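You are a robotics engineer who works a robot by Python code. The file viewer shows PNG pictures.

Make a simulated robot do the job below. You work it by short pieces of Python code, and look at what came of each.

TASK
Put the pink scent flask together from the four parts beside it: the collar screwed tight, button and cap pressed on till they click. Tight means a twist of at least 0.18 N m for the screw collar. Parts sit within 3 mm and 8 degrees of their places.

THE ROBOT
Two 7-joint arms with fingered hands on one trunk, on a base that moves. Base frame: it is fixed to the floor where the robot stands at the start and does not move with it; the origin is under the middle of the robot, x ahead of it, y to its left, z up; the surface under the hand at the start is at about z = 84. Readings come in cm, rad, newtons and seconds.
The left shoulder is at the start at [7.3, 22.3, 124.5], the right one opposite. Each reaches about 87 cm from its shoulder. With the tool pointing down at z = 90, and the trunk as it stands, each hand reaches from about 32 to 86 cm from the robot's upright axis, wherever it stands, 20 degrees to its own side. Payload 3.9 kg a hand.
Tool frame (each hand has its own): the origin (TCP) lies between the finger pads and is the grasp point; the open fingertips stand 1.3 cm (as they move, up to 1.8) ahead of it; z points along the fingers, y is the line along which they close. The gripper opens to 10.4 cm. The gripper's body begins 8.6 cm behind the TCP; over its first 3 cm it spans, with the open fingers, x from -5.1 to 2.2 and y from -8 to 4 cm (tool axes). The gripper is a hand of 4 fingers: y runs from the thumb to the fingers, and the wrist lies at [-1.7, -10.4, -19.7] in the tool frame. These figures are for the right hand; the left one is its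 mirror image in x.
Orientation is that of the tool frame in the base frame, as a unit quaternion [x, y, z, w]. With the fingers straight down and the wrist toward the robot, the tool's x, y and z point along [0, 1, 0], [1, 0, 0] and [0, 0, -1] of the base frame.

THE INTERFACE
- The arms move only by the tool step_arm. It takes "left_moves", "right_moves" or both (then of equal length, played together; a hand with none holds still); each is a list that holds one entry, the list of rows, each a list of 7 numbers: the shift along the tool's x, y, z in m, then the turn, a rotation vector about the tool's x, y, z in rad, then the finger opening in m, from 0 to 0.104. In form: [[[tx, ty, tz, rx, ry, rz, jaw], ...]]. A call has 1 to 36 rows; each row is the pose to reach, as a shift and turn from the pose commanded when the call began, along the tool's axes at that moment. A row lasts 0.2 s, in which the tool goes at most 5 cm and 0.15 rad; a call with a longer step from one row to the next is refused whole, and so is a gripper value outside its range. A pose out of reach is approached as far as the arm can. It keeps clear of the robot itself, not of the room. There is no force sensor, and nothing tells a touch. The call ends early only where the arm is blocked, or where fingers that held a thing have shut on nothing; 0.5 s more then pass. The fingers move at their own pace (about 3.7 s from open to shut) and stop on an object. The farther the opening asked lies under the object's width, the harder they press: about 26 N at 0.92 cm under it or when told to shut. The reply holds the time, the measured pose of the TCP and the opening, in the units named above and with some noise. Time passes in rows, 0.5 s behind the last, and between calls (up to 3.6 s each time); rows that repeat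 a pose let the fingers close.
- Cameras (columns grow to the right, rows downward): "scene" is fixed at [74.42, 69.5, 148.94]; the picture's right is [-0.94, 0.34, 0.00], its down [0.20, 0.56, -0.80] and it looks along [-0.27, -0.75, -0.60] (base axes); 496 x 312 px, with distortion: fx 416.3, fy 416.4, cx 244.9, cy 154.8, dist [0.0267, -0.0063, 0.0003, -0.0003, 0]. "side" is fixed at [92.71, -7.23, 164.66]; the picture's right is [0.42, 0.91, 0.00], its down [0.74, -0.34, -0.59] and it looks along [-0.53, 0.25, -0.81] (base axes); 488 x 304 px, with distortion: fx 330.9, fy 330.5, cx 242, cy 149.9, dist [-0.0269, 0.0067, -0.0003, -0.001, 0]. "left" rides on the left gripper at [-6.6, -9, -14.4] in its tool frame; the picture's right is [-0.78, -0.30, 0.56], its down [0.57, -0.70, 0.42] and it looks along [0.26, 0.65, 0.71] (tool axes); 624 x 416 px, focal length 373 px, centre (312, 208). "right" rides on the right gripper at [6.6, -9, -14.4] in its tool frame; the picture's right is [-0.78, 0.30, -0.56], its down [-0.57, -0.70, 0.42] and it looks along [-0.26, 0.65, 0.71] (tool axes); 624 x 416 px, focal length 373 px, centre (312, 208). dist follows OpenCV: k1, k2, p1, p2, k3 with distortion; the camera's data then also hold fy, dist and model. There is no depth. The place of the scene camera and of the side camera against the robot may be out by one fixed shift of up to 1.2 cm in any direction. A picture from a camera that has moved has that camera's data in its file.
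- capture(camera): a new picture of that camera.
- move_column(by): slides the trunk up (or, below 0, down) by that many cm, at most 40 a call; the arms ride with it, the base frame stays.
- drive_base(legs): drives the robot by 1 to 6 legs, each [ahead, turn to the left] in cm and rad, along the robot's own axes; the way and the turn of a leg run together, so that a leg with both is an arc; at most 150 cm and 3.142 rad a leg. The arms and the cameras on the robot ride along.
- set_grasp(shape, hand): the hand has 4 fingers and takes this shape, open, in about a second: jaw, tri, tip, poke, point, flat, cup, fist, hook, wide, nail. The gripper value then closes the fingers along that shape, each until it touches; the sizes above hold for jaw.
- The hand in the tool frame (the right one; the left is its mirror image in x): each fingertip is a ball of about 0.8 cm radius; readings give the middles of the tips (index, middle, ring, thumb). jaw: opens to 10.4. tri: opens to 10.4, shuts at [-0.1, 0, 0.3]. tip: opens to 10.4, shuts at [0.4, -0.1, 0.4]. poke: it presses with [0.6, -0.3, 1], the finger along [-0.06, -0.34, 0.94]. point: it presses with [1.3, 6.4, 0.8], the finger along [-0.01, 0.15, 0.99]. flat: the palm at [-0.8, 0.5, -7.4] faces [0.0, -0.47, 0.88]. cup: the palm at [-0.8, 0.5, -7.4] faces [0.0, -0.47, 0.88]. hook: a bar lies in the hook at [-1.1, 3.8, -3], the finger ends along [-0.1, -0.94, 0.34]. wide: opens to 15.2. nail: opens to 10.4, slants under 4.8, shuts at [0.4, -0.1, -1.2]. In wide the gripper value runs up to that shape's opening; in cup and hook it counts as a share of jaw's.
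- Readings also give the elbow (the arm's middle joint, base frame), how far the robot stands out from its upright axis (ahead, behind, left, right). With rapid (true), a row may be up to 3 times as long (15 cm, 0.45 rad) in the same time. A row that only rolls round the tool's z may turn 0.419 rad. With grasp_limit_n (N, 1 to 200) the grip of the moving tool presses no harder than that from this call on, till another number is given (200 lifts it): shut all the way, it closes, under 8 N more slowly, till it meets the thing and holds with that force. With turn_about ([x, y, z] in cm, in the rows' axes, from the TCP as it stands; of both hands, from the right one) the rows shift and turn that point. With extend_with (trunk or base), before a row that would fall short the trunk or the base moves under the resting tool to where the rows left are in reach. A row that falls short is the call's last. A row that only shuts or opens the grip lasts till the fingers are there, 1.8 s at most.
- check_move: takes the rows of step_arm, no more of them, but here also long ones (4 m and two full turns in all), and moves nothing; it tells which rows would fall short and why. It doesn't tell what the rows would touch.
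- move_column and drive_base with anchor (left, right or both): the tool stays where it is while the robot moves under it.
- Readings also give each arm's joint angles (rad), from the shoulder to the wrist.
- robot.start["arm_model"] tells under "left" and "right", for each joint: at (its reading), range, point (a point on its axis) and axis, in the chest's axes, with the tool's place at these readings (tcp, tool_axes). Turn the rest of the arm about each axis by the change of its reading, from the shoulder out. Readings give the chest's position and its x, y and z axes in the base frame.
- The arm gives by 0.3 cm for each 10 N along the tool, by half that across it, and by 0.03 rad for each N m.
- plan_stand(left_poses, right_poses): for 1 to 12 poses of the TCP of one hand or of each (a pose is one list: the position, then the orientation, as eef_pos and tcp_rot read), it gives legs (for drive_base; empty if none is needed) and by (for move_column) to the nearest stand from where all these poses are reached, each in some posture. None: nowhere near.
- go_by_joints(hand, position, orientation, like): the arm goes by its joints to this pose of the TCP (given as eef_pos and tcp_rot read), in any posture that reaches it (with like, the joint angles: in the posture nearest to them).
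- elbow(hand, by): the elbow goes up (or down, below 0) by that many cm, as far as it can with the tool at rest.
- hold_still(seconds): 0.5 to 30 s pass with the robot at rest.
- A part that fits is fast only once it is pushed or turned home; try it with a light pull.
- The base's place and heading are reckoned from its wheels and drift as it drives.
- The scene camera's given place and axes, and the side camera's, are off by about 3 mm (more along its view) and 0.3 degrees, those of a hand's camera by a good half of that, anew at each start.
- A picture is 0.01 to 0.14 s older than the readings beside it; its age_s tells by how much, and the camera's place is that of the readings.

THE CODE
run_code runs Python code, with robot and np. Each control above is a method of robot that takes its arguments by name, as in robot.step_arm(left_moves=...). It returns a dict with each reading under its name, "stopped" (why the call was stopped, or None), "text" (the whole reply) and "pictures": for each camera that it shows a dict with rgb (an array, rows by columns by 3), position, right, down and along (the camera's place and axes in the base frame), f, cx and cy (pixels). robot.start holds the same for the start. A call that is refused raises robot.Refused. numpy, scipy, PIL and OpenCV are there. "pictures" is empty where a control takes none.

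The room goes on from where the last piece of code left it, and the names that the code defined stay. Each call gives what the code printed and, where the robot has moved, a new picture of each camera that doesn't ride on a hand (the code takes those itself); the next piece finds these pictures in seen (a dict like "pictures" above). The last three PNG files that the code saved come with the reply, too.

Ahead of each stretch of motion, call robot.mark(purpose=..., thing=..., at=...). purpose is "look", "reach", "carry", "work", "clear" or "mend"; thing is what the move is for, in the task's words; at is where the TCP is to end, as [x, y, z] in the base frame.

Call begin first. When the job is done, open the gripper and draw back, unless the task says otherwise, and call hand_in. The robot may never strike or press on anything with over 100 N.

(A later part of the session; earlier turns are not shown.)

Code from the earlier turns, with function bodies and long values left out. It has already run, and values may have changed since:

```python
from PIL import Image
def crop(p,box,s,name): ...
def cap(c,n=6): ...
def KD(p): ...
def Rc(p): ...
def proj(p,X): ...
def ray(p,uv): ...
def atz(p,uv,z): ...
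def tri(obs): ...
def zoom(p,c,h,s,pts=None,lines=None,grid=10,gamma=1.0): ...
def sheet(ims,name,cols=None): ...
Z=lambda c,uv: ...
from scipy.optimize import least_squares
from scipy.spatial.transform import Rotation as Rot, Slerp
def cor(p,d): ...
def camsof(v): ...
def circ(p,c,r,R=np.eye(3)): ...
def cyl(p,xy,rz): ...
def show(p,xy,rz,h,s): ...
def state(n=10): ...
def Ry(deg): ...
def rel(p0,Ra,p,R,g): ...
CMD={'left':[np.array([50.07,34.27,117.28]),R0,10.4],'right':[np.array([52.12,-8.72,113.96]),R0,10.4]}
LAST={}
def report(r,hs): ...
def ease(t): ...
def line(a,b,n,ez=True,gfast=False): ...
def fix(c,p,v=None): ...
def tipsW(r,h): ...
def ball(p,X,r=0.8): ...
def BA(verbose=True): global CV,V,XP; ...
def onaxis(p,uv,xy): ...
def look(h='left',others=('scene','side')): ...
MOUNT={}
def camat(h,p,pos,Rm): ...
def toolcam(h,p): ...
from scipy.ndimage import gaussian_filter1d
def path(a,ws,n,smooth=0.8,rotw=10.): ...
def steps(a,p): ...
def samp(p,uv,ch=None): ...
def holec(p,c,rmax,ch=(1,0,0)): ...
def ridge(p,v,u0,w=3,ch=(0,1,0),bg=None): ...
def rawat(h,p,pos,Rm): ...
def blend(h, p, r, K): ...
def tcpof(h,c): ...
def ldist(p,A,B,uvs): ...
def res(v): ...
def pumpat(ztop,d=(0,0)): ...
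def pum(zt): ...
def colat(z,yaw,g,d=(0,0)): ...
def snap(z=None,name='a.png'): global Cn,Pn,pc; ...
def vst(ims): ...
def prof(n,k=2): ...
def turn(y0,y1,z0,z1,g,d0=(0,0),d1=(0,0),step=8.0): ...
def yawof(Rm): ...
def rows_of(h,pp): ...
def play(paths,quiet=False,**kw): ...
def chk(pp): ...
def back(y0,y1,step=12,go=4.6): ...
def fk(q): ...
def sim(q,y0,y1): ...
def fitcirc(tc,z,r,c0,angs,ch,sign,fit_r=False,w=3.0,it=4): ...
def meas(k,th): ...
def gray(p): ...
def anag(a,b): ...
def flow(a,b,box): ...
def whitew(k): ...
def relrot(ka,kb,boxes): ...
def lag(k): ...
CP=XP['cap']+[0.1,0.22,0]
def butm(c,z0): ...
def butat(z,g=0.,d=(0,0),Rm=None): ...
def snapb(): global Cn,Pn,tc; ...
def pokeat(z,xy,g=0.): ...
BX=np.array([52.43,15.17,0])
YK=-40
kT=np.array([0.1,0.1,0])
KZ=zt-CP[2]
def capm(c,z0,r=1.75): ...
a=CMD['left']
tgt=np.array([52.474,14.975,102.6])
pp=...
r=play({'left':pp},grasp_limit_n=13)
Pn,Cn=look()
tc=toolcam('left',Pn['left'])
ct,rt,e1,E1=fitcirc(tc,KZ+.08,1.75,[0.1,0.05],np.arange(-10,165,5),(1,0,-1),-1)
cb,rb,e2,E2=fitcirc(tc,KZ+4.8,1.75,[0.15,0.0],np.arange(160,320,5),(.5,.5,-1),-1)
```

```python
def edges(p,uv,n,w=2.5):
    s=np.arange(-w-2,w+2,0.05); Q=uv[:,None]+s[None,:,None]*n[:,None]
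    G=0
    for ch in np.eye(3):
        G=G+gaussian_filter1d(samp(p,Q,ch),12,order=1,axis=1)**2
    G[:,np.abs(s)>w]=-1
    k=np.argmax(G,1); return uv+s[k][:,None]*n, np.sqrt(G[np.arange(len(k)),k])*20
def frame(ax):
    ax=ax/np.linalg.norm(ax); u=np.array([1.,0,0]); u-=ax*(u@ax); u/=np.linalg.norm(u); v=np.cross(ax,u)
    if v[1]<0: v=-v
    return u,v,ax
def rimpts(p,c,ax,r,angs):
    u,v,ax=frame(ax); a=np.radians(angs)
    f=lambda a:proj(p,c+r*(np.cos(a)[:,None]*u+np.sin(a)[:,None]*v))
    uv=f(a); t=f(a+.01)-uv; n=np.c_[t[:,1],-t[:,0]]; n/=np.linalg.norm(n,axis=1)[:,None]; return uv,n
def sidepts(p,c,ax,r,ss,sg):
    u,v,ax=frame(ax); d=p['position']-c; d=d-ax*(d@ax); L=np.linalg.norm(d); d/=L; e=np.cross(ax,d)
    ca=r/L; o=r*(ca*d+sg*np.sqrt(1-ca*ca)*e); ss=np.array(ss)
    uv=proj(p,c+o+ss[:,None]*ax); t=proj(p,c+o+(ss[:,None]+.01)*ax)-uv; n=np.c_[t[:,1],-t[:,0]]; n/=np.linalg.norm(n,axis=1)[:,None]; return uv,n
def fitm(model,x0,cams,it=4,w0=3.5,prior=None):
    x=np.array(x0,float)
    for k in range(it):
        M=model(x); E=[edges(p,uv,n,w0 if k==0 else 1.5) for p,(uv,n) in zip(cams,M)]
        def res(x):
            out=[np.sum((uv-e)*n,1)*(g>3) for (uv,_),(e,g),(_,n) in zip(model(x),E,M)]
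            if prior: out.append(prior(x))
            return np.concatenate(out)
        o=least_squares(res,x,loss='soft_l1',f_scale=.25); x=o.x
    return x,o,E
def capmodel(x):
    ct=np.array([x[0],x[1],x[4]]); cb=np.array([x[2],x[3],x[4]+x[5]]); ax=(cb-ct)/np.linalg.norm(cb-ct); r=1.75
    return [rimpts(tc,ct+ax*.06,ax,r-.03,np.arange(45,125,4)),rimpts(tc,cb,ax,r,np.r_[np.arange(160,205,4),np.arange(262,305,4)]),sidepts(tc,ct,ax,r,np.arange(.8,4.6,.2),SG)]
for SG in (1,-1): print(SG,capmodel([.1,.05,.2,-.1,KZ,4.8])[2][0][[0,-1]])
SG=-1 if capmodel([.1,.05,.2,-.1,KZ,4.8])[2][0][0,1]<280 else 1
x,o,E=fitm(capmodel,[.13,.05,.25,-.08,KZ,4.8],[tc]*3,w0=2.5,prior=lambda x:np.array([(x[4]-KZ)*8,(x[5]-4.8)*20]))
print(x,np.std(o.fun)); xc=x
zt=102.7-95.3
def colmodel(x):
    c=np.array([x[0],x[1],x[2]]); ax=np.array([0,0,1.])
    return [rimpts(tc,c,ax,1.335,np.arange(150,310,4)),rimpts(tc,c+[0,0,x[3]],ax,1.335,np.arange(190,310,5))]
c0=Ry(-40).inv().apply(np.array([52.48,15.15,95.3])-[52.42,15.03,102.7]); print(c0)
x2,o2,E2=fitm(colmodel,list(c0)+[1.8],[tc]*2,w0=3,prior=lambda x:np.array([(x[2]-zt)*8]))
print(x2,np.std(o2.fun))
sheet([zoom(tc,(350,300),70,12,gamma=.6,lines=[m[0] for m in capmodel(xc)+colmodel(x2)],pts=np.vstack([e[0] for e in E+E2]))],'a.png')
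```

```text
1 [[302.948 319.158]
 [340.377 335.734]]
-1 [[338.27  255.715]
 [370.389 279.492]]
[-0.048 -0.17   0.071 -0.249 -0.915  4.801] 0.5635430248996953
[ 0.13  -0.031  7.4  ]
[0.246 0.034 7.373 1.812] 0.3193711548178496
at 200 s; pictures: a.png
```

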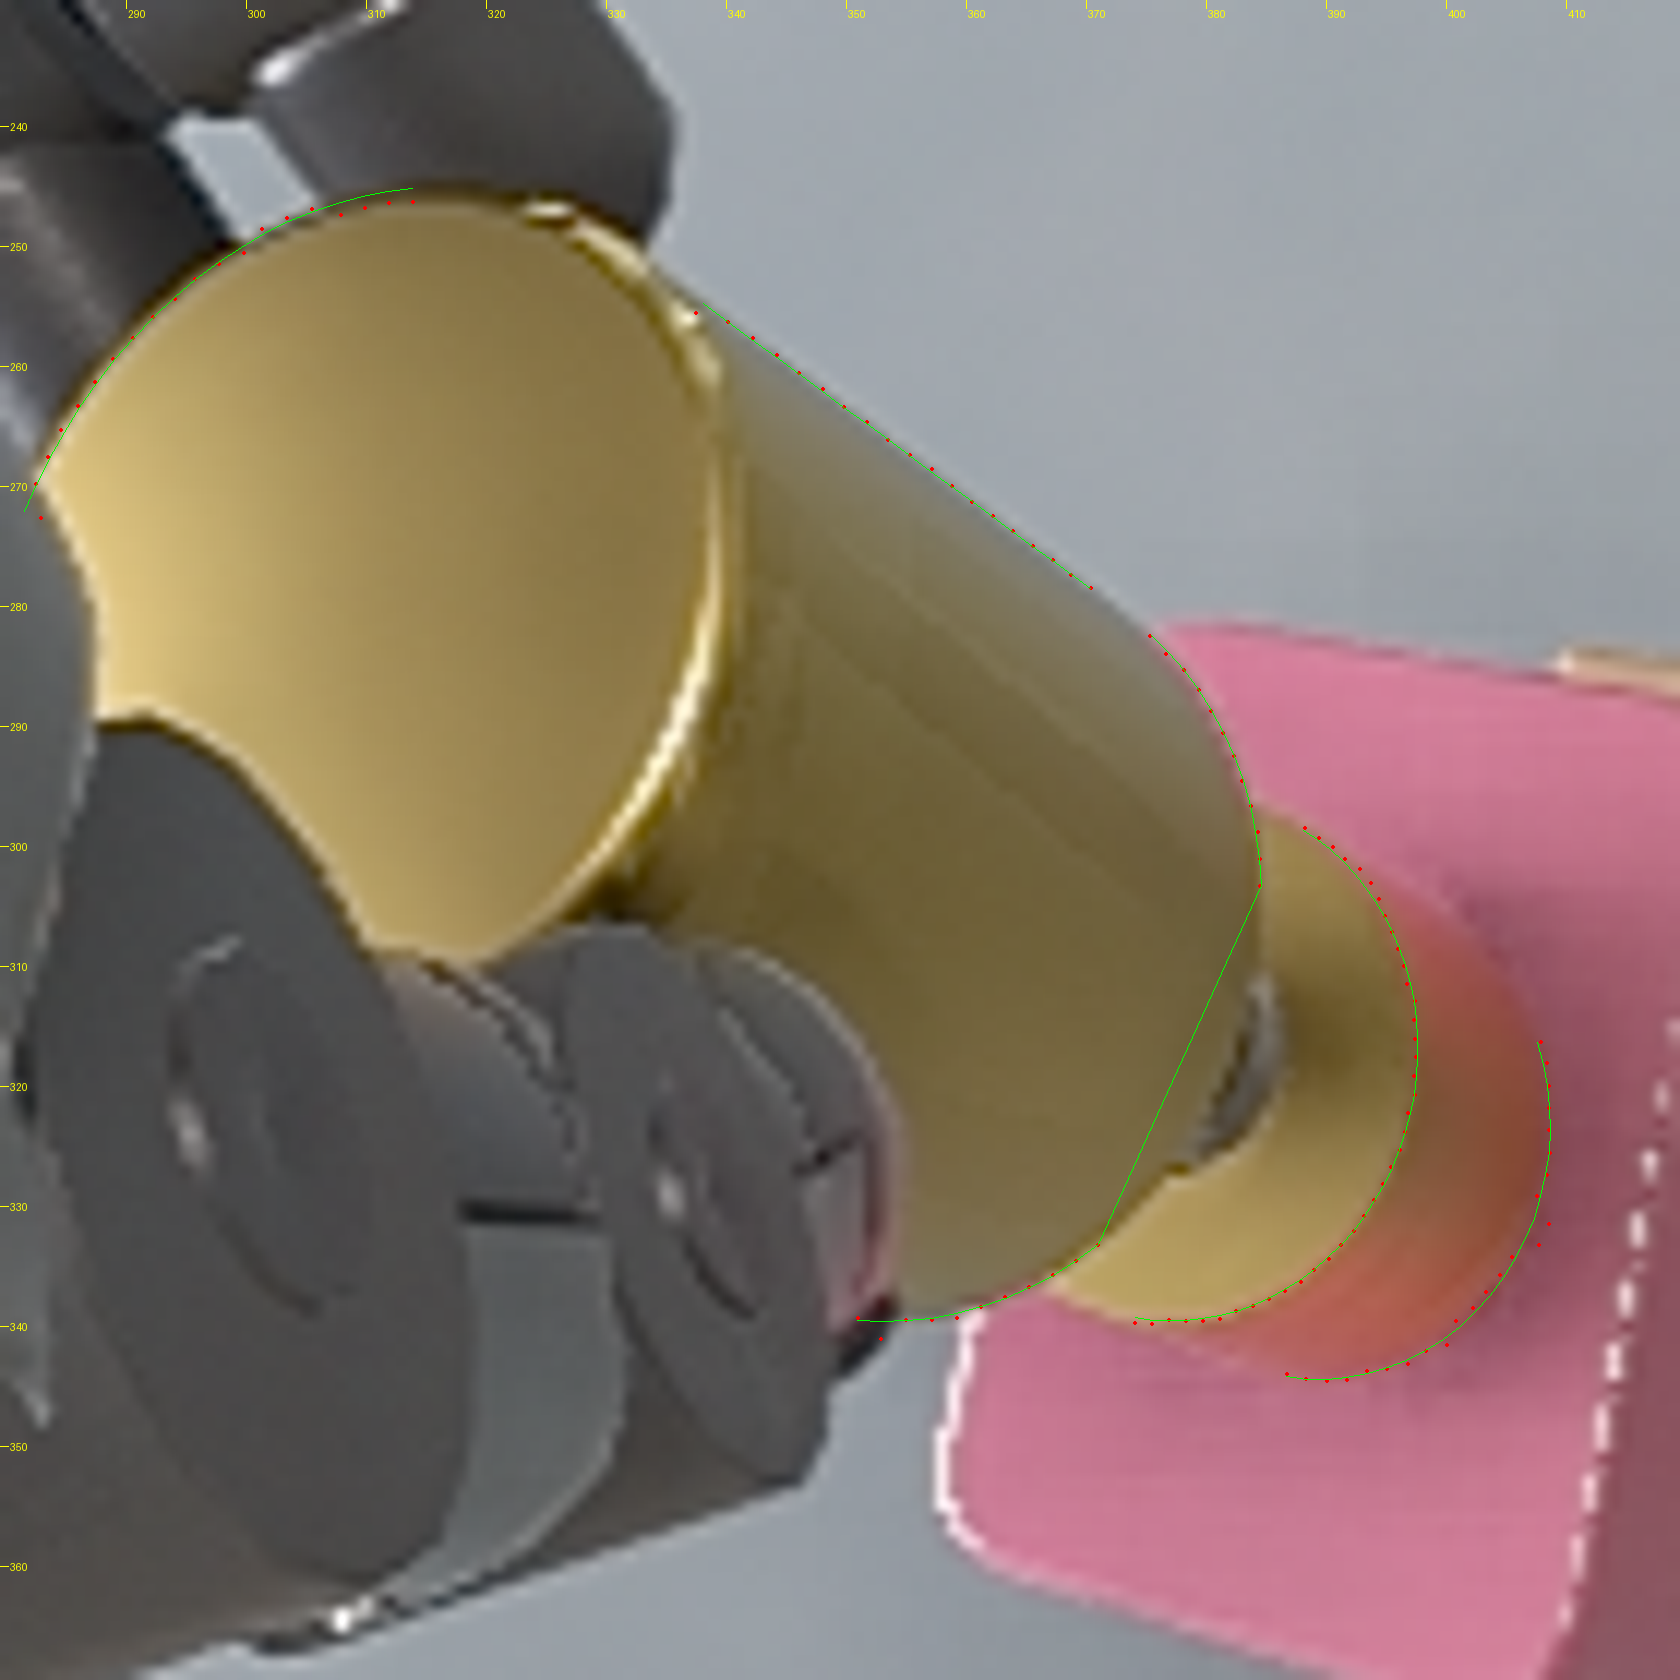

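```python
def capmodel(x):
    ct=np.array([x[0],x[1],KZ]); cb=np.array([x[2],x[3],KZ+x[5]]); ax=(cb-ct)/np.linalg.norm(cb-ct); r=x[4]
    return [rimpts(tc,ct+ax*.05,ax,r-.04,np.arange(50,125,4)),rimpts(tc,cb,ax,r,np.r_[np.arange(160,205,4),np.arange(262,300,4)]),sidepts(tc,ct,ax,r,np.arange(.9,4.6,.2),SG)]
for H in (4.7,4.8,4.9,5.0):
    x,o,E=fitm(capmodel,[.13,.05,.25,-.08,1.78,H],[tc]*3,w0=2.5,prior=lambda x:np.array([(x[5]-H)*200]))
    print(H,x,np.std(o.fun))
S=fix('scene',cap('scene',8))
def sil(p,xy,r,zs):
    out=[]
    for z in zs:
        c=np.array([xy[0],xy[1],z]); row=[z]
        ee=[]
        for sg in (1,-1):
            uv,n=sidepts(p,c,np.array([0,0,1.]),r,[-.1,0,.1],sg); n=n*np.sign(n[:,:1]); e,g=edges(p,uv,n,1.6); ee.append((np.mean((e-uv)[:,0]),np.mean(uv[:,0]),g.mean()))
        sc=p['f']/((c-p['position'])@np.array(p['along']))
        ee.sort(key=lambda q:q[1]); out.append([z,ee[0][0]/sc,ee[1][0]/sc,(ee[0][0]+ee[1][0])/2/sc,ee[0][2],ee[1][2]])
    return np.array(out)
print(sil(S,(52.48,15.15),1.78,np.arange(98.6,102.2,.4)))
print(sil(S,(52.48,15.15),1.335,np.arange(93.6,95.4,.3)))
print(sil(S,(52.48,15.15),.69,np.arange(96.3,97,.2)))
sheet([zoom(S,(256,190),30,14,gamma=.7,grid=5,lines=cyl(S,(52.48,15.15),[(1.78,103.2),(1.78,98.42),(1.335,95.3),(1.335,93.5)]))],'a.png')
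```

```text
4.7 [ 0.168  0.117  0.208 -0.104  1.812  4.7  ] 0.4122894549772555
4.8 [ 0.156  0.08   0.241 -0.046  1.815  4.8  ] 0.3626805123186604
4.9 [0.14  0.05  0.274 0.007 1.816 4.9  ] 0.3433994840894149
5.0 [ 0.126 -0.002  0.318  0.071  1.826  5.   ] 0.33639494317446345
[[ 98.6    -0.009   0.003  -0.003  42.883  59.501]
 [ 99.     -0.018   0.034   0.008  43.32   34.734]
 [ 99.4    -0.018   0.027   0.005  45.074  34.206]
 [ 99.8    -0.018   0.018  -0.     43.433  36.636]
 [100.2    -0.018   0.009  -0.005  41.829  33.491]
 [100.6    -0.039   0.045   0.003  40.564  50.58 ]
 [101.     -0.027  -0.027  -0.027  40.387  39.984]
 [101.4    -0.165  -0.189  -0.177  24.036  32.727]
 [101.8     0.108  -0.078   0.015  29.452  36.341]
 [102.2     0.286  -0.19    0.048  48.636  36.316]]
[[93.6   -0.041  0.057  0.008 27.321 22.39 ]
 [93.9   -0.057  0.127  0.035 31.126 20.067]
 [94.2   -0.054  0.25   0.098 32.964 30.62 ]
 [94.5    0.051  0.076  0.063 37.184 42.721]
 [94.8    0.098  0.016  0.057 55.87  48.065]
 [95.1    0.044 -0.003  0.02  61.05  46.163]
 [95.4   -0.009 -0.013 -0.011 66.305 46.933]]
[[96.3   -0.24   0.081 -0.08  54.556 64.755]
 [96.5   -0.131 -0.04  -0.086 67.854 86.452]
 [96.7   -0.093 -0.053 -0.073 64.028 82.498]
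 [96.9   -0.112  0.04  -0.036 43.865 45.72 ]]
at 200 s; pictures: a.png
```

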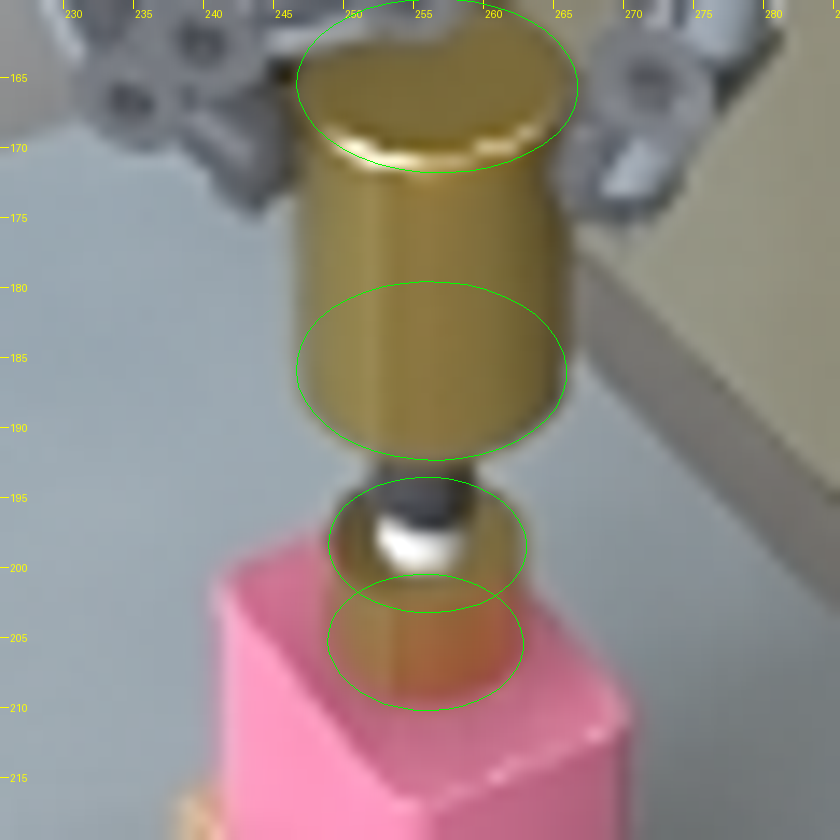

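```python
R0=Ry(-40); cbT=np.array([0.25,-0.03,4.3]); axT=np.array([0.13,-0.05,4.83]); axT/=np.linalg.norm(axT)
a=CMD['left']; B0=a[0]+R0.apply(cbT)-R0.apply([0.045,-0.005,0]); print(B0)
w=np.cross(R0.apply(axT),[0,0,-1.]); RC=Rot.from_rotvec(w)*R0; print(RC.apply(axT))
def capat(zb_,xy=None,g=2.0):
    xy=B0[:2] if xy is None else xy
    return [np.array([xy[0],xy[1],zb_-0.1])-RC.apply(cbT),RC,g]
p1=line(a,capat(95.9),6); p2=line(p1[-1],capat(94.9),5,ez=False)
zs=[98.2,97.7,97.0,96.4,95.95,95.65,95.4,95.2,95.03,94.9]
pp=[]
for i,z in enumerate(zs):
    f=min(1,(i+1)/4); Ri=Rot.from_rotvec(w*f)*R0; b=(a[0]+R0.apply(cbT))*(1-f)+B0*f
    pp.append([np.array([b[0],b[1],z-0.1])-Ri.apply(cbT),Ri,2.0])
robot.mark(purpose='carry',thing='cap',at=[float(v) for v in pp[-1][0]])
r=play({'left':pp})
SC=[]
def snapc():
    global Pn,Cn,tc,S
    Pn,Cn=look(); tc=toolcam('left',Pn['left']); K=CMD['left']; S=Cn['scene']
    zc=(Pn['left']['position']-K[1].apply(MOUNT['left'][0])); print('cam tcp',zc,'cmd',K[0])
    SC.append((Pn,dict(LAST),list(K)))
    sheet([zoom(tc,(365,310),90,5,gamma=.6),zoom(Cn['scene'],(256,205),32,14,gamma=.7,grid=5)],'a.png')
Pabove=Pn
snapc()
x,o,E=fitm(capmodel,[.156,.08,.241,-.046,1.815,4.8],[tc]*3,w0=2.5,prior=lambda x:np.array([(x[5]-4.8)*200,(x[4]-1.815)*200])); print(x,np.std(o.fun))
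```

```text
[52.587 15.148 98.3  ]
[ 0.  0. -1.]
left t 202.8 stopped None pos [52.52, 15.22, 99.31] err [0.031 0.165 0.205] roterr [ 0.003 -0.001  0.001] gap 2.68 
  tips [[-0.9, 2.07, 0.34], [1.08, 2.05, 0.35], [3.06, -0.52, -6.42], [0.0, -2.28, 0.25]] 
  q [0.607, 1.271, -0.763, 2.234, 1.089, -0.937, 0.4] elbow [20.45, 47.82, 118.46] chest [0.14, 0.05, 124.45]
cam tcp [52.384 14.952 99.071] cmd [52.489 15.055 99.105]
[ 0.154  0.085  0.247 -0.058  1.815  4.8  ] 0.5030075046746032
at 203 s; pictures: scene, side, a.png
```

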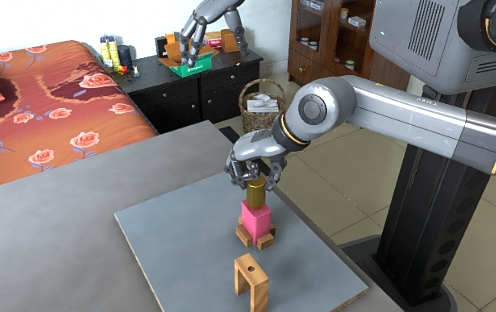

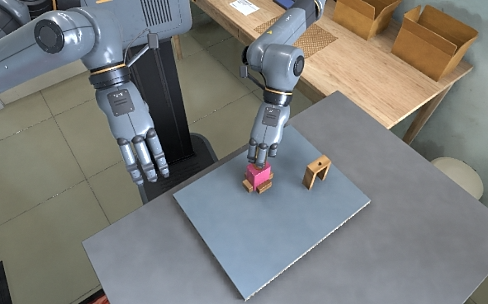

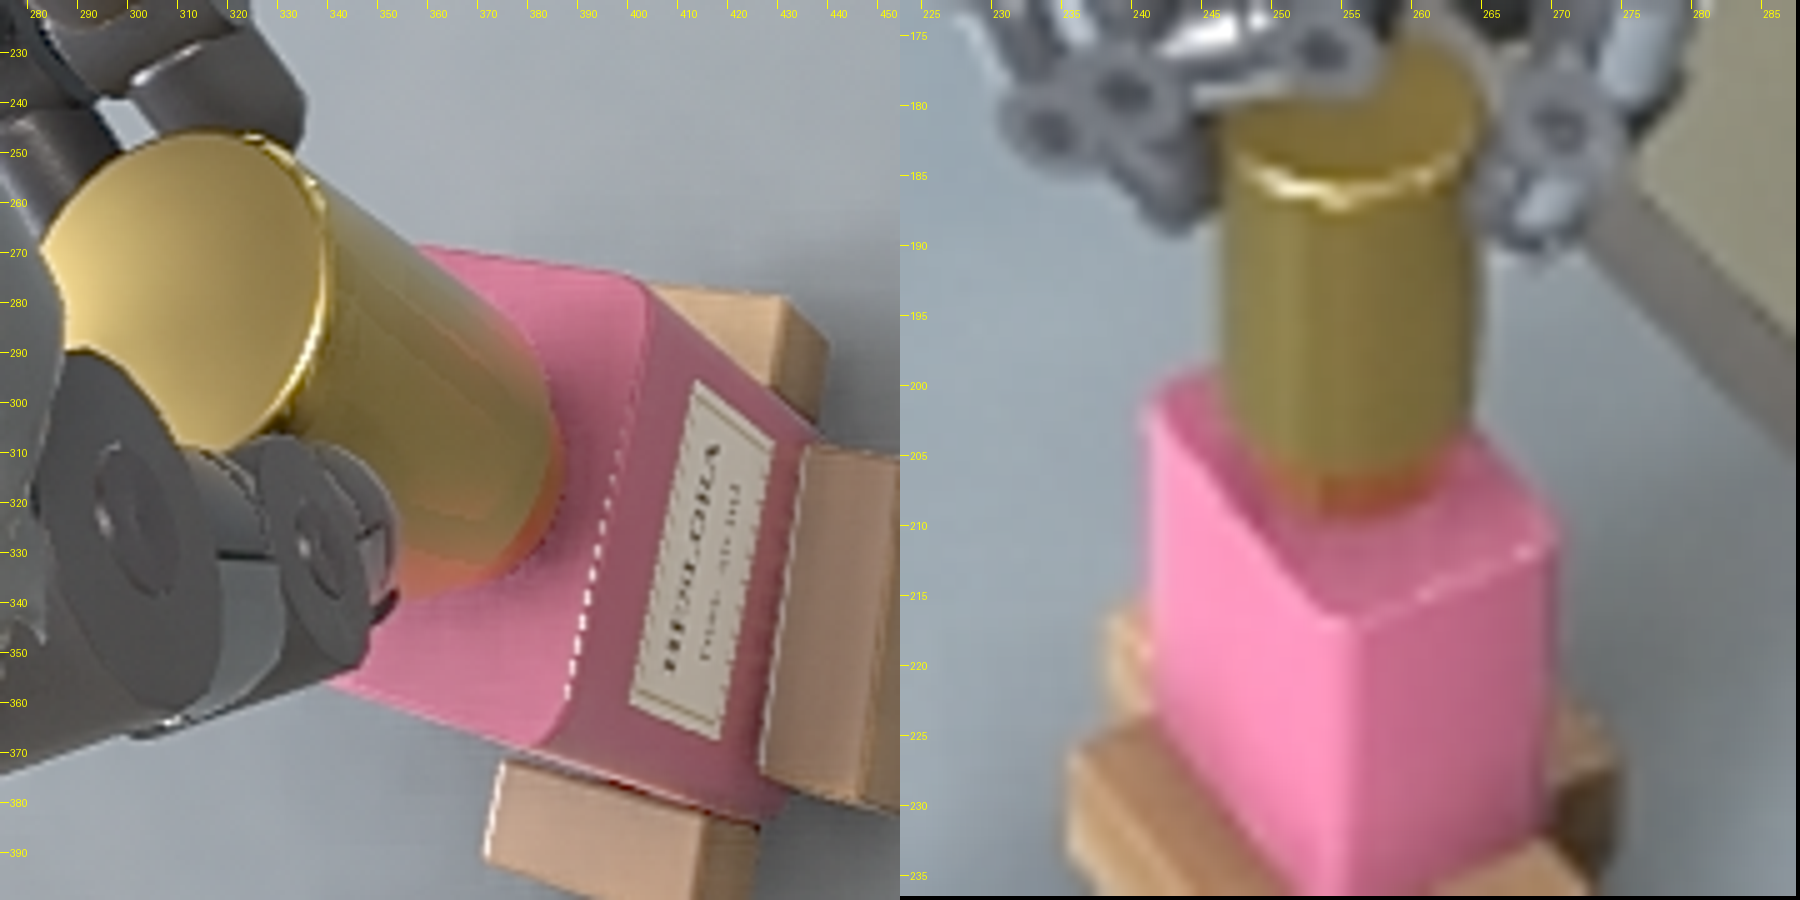

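```python
def avgpose(n=10):
    Ps=[robot.capture(camera='left') for _ in range(n)]
    return Ps
Ps=avgpose(2); print(Ps[0].keys())
print(sil(S,(52.48,15.15),1.78,np.arange(95.6,98.2,.4)))
```

```text
dict_keys(['stopped', 'text', 'taken', 'pictures'])
[[95.6   -0.056 -0.122 -0.089 44.39  55.346]
 [96.    -0.059 -0.084 -0.072 45.298 57.532]
 [96.4   -0.065 -0.075 -0.07  44.492 62.775]
 [96.8   -0.071 -0.087 -0.079 45.759 67.118]
 [97.2   -0.074 -0.105 -0.09  47.857 76.332]
 [97.6   -0.046 -0.213 -0.13  42.684 31.842]
 [98.    -0.111  0.295  0.092 26.675 50.369]]
at 203 s; pictures: none, as the robot has not moved
```

```python
print('flask',flow(Pabove['scene'],Pn['scene'],(240,211,273,235)))
print('flask side',flow(Pabove['side'],Pn['side'],(244,171,272,190)))
def colb(x): 
    ax=RC.inv().apply([0,0,-1.]); return [rimpts(tc,np.array([x[0],x[1],4.3])+ax*x[2],ax,1.335,np.arange(208,262,4))]
for dz in (1.3,1.4,1.5):
    x2,o2,E2=fitm(colb,[.25,-.03,dz],[tc],w0=1.5,prior=lambda x:np.array([(x[2]-dz)*100])); print(x2,np.std(o2.fun))
axT_=RC.inv().apply([0,0,-1.])
sheet([zoom(tc,(370,315),36,14,gamma=.8,pts=E2[0][0]),zoom(tc,(370,315),36,14,gamma=.8,lines=[rimpts(tc,cbT+axT_*1.4,axT_,1.335,np.arange(0,361,5))[0]])],'a.png')
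```

```text
flask (array([0.28 , 0.504], dtype=float32), 0.963)
flask side (array([0.035, 0.079], dtype=float32), 0.995)
[ 0.099 -0.092  1.3  ] 0.5391075758383965
[ 0.109 -0.042  1.4  ] 0.5585412811608342
[ 0.137 -0.002  1.5  ] 0.5532051190872026
at 203 s; pictures: none, as the robot has not moved
```

View /workdir/runs/start0/a.png

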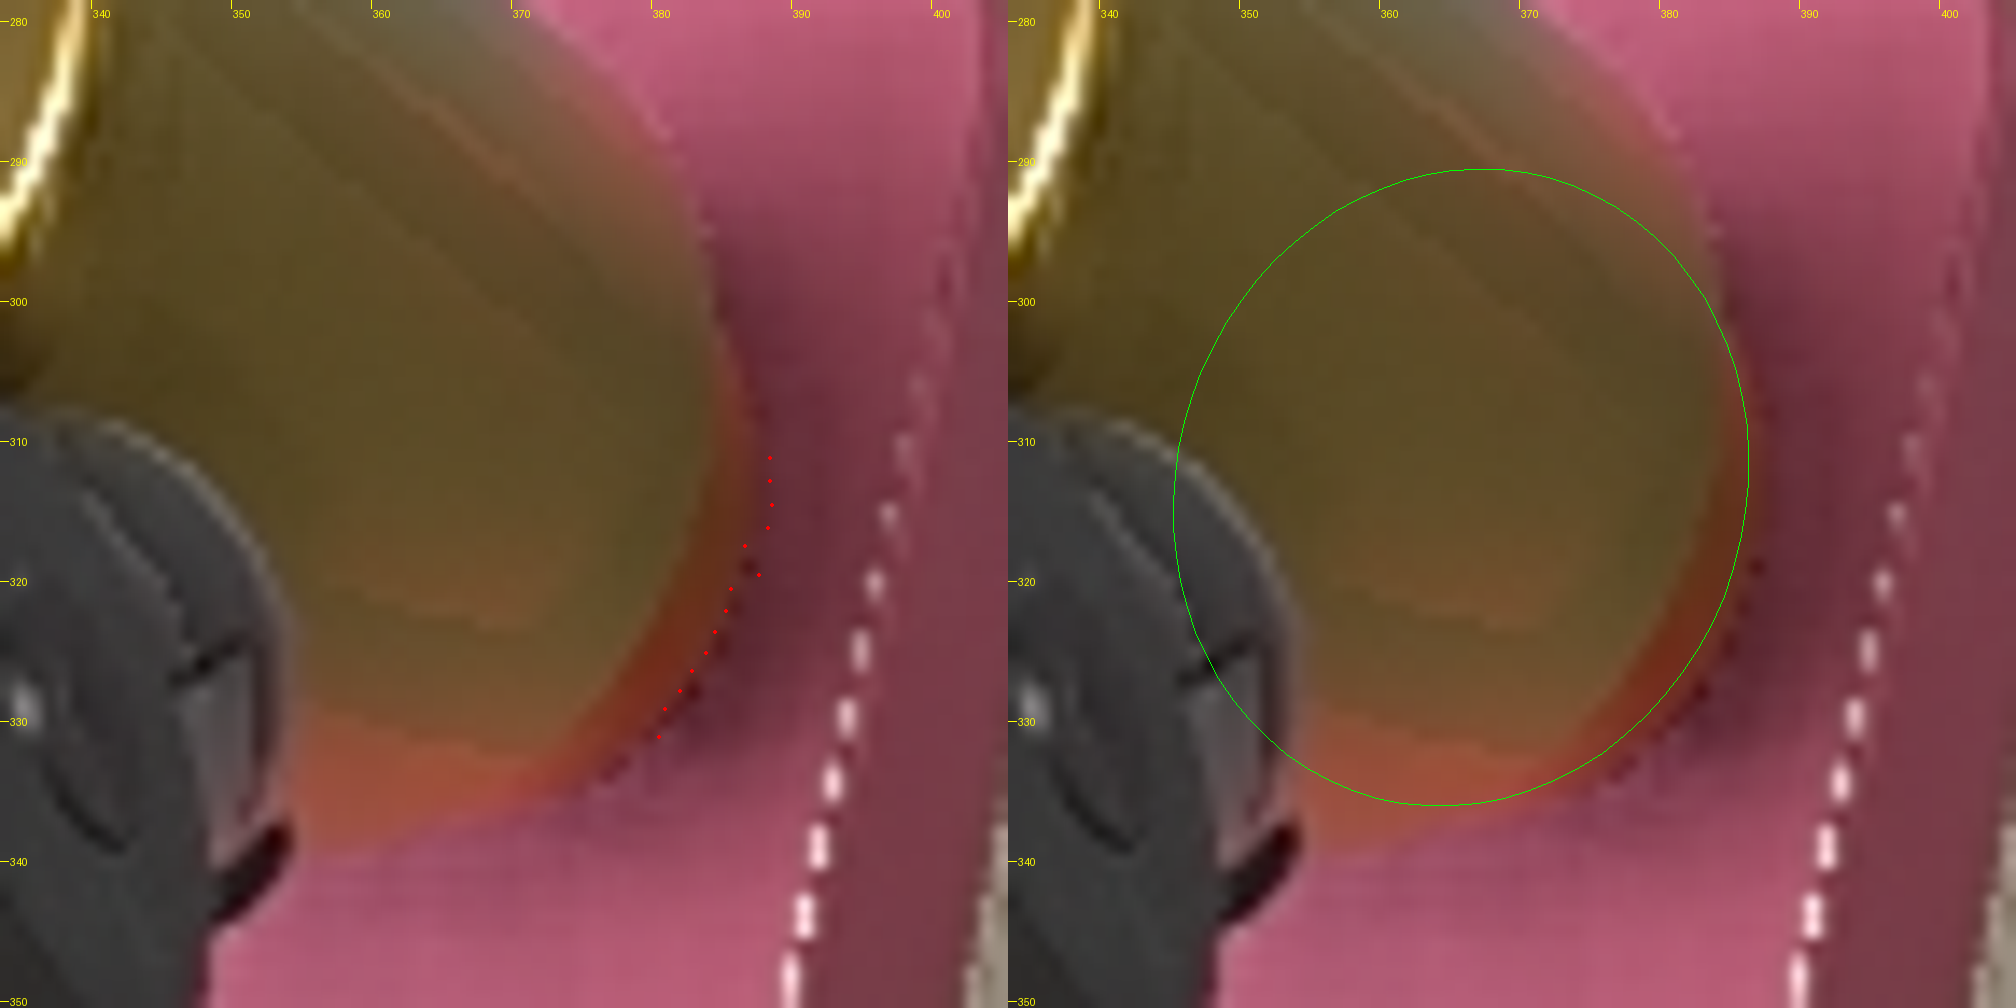

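```python
xyC=B0[:2]+np.array([-0.04,0.0])
pp=line(CMD['left'],capat(93.4,xyC,1.6),7,gfast=True)
robot.mark(purpose='work',thing='cap',at=[float(v) for v in capat(92.7,xyC)[0]])
r=play({'left':pp},grasp_limit_n=22)
snapc()
x,o,E=fitm(capmodel,[.156,.08,.241,-.046,1.815,4.8],[tc]*3,w0=2.5,prior=lambda x:np.array([(x[5]-4.8)*200,(x[4]-1.815)*200])); print(x,np.std(o.fun))
print('flask',flow(Pabove['scene'],Pn['scene'],(240,214,273,235)),flow(Pabove['side'],Pn['side'],(244,173,272,190)))
```

```text
left t 204.4 stopped None pos [52.38, 15.08, 97.86] err [-0.069  0.025  0.255] roterr [ 0.002 -0.003  0.001] gap 2.52 
  tips [[-0.94, 2.07, 0.4], [1.08, 1.97, 0.42], [3.03, -0.43, -6.44], [0.15, -2.28, 0.27]] 
  q [0.586, 1.253, -0.782, 2.222, 1.051, -0.918, 0.4] elbow [20.35, 47.94, 117.91] chest [0.03, -0.03, 124.47]
cam tcp [52.434 15.082 97.791] cmd [52.449 15.055 97.605]
[ 0.195  0.092  0.23  -0.071  1.815  4.8  ] 0.5878097280559442
flask (array([0.369, 0.5  ], dtype=float32), 0.962) (array([0.054, 0.009], dtype=float32), 0.996)
at 204 s; pictures: scene, side, a.png
```

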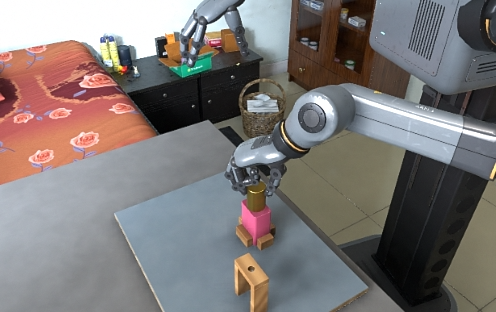

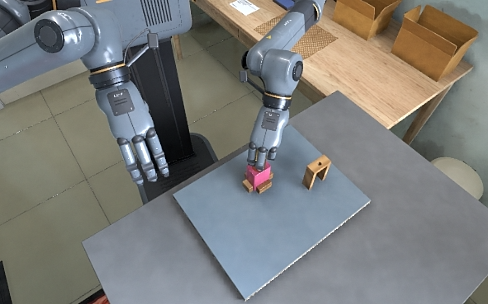

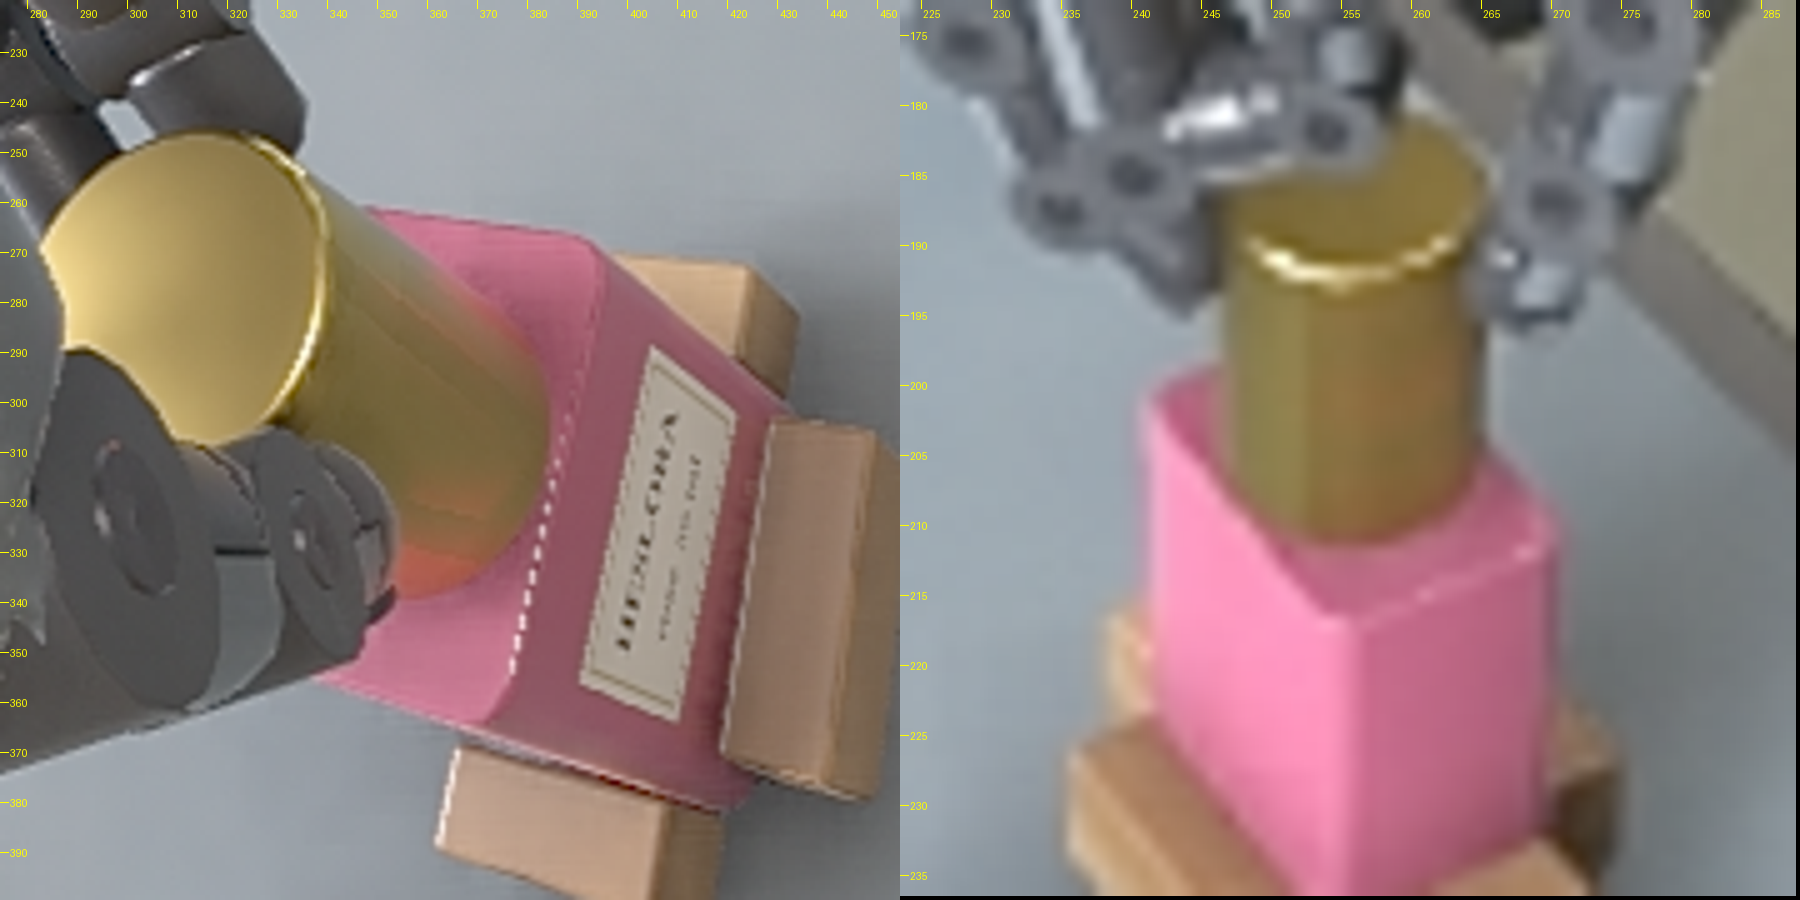

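```python
pp=line(CMD['left'],capat(92.5,xyC,1.6),5)
robot.mark(purpose='work',thing='cap',at=[float(v) for v in pp[-1][0]])
r=play({'left':pp})
snapc()
x,o,E=fitm(capmodel,[.156,.08,.241,-.046,1.815,4.8],[tc]*3,w0=2.5,prior=lambda x:np.array([(x[5]-4.8)*200,(x[4]-1.815)*200])); print(x,np.std(o.fun))
A,B=SC[-2][0],SC[-1][0]
for nm,box in [('label',(392,295,420,362)),('captop',(320,262,345,300)),('block',(420,300,455,385))]:
    try: print(nm,flow(A['left'],B['left'],box))
    except Exception as e: print(nm,'fail')
print('flask',flow(A['scene'],B['scene'],(240,214,273,235)),'cap',flow(A['scene'],B['scene'],(249,188,262,198)))
```

```text
left t 205.7 stopped None pos [52.36, 15.08, 97.7] err [-0.089  0.025  0.995] roterr [ 0.003 -0.01   0.001] gap 2.54 
  tips [[-0.94, 2.07, 0.4], [1.15, 2.03, 0.3], [3.03, -0.43, -6.44], [0.15, -2.28, 0.27]] 
  q [0.581, 1.246, -0.785, 2.217, 1.037, -0.913, 0.4] elbow [19.97, 47.51, 117.69] chest [-0.16, -0.01, 124.45]
cam tcp [52.244 14.992 97.561] cmd [52.449 15.055 96.705]
[ 0.284  0.16   0.236 -0.095  1.815  4.8  ] 0.5701533371318142
label (array([-0.74 , -0.536], dtype=float32), 0.991)
captop (array([-0.94 , -0.137], dtype=float32), 0.987)
block (array([-0.26 , -0.129], dtype=float32), 0.965)
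flask (array([ 0.012, -0.009], dtype=float32), 0.999) cap (array([0.333, 0.504], dtype=float32), 0.91)
at 206 s; pictures: scene, side, a.png
```

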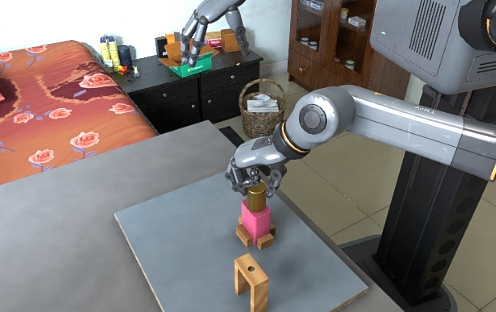

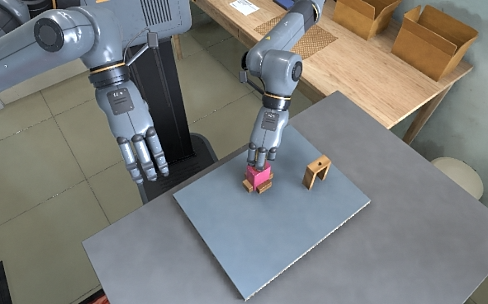

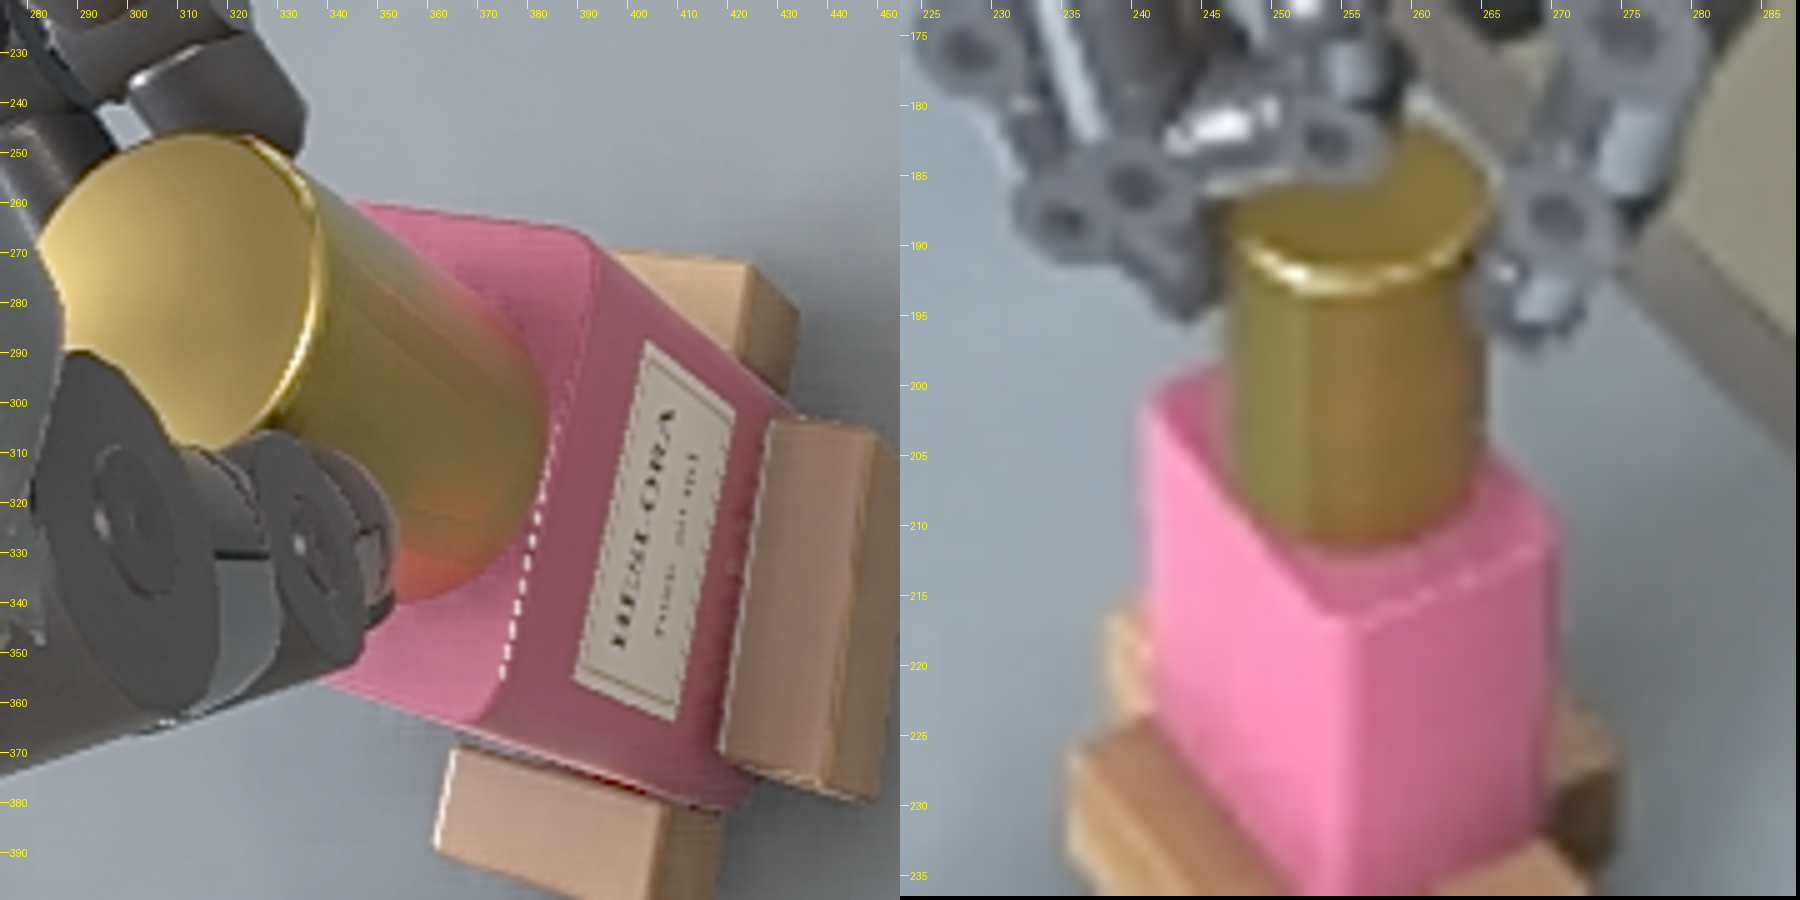

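```python
pp=line(CMD['left'],capat(93.75,xyC,1.6),6)
robot.mark(purpose='work',thing='cap',at=[float(v) for v in pp[-1][0]])
r=play({'left':pp},grasp_limit_n=14)
snapc()
A,B=SC[-2][0],SC[-1][0]
for nm,box in [('label',(392,295,420,362)),('captop',(320,262,345,300)),('block',(428,300,458,385)),('block2',(355,372,400,400))]:
    try: print(nm,flow(A['left'],B['left'],box))
    except Exception as e: print(nm,'fail')
print('flask',flow(A['scene'],B['scene'],(246,213,268,224)),'cap',flow(A['scene'],B['scene'],(249,187,262,198)))
sheet([zoom(A['left'],(385,320),60,7,gamma=.7),zoom(B['left'],(385,320),60,7,gamma=.7)],'b.png')
```

```text
left t 207.3 stopped None pos [52.44, 15.04, 97.82] err [-0.009 -0.015 -0.135] roterr [ 0.003 -0.001 -0.001] gap 2.59 
  tips [[-0.94, 2.07, 0.4], [1.11, 2.03, 0.42], [3.03, -0.43, -6.44], [-0.05, -2.38, 0.27]] 
  q [0.586, 1.253, -0.778, 2.224, 1.052, -0.922, 0.401] elbow [20.06, 47.68, 117.78] chest [0.01, -0.01, 124.54]
cam tcp [52.464 15.082 97.871] cmd [52.449 15.055 97.955]
label (array([ 1.121, -0.486], dtype=float32), 0.96)
captop fail
block (array([-0.23 ,  0.625], dtype=float32), 0.952)
block2 (array([0.3 , 0.33], dtype=float32), 0.913)
flask (array([ 0.625, -0.416], dtype=float32), 0.882) cap (array([-0.063, -0.773], dtype=float32), 0.969)
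at 207 s; pictures: scene, side, a.png, b.png
```

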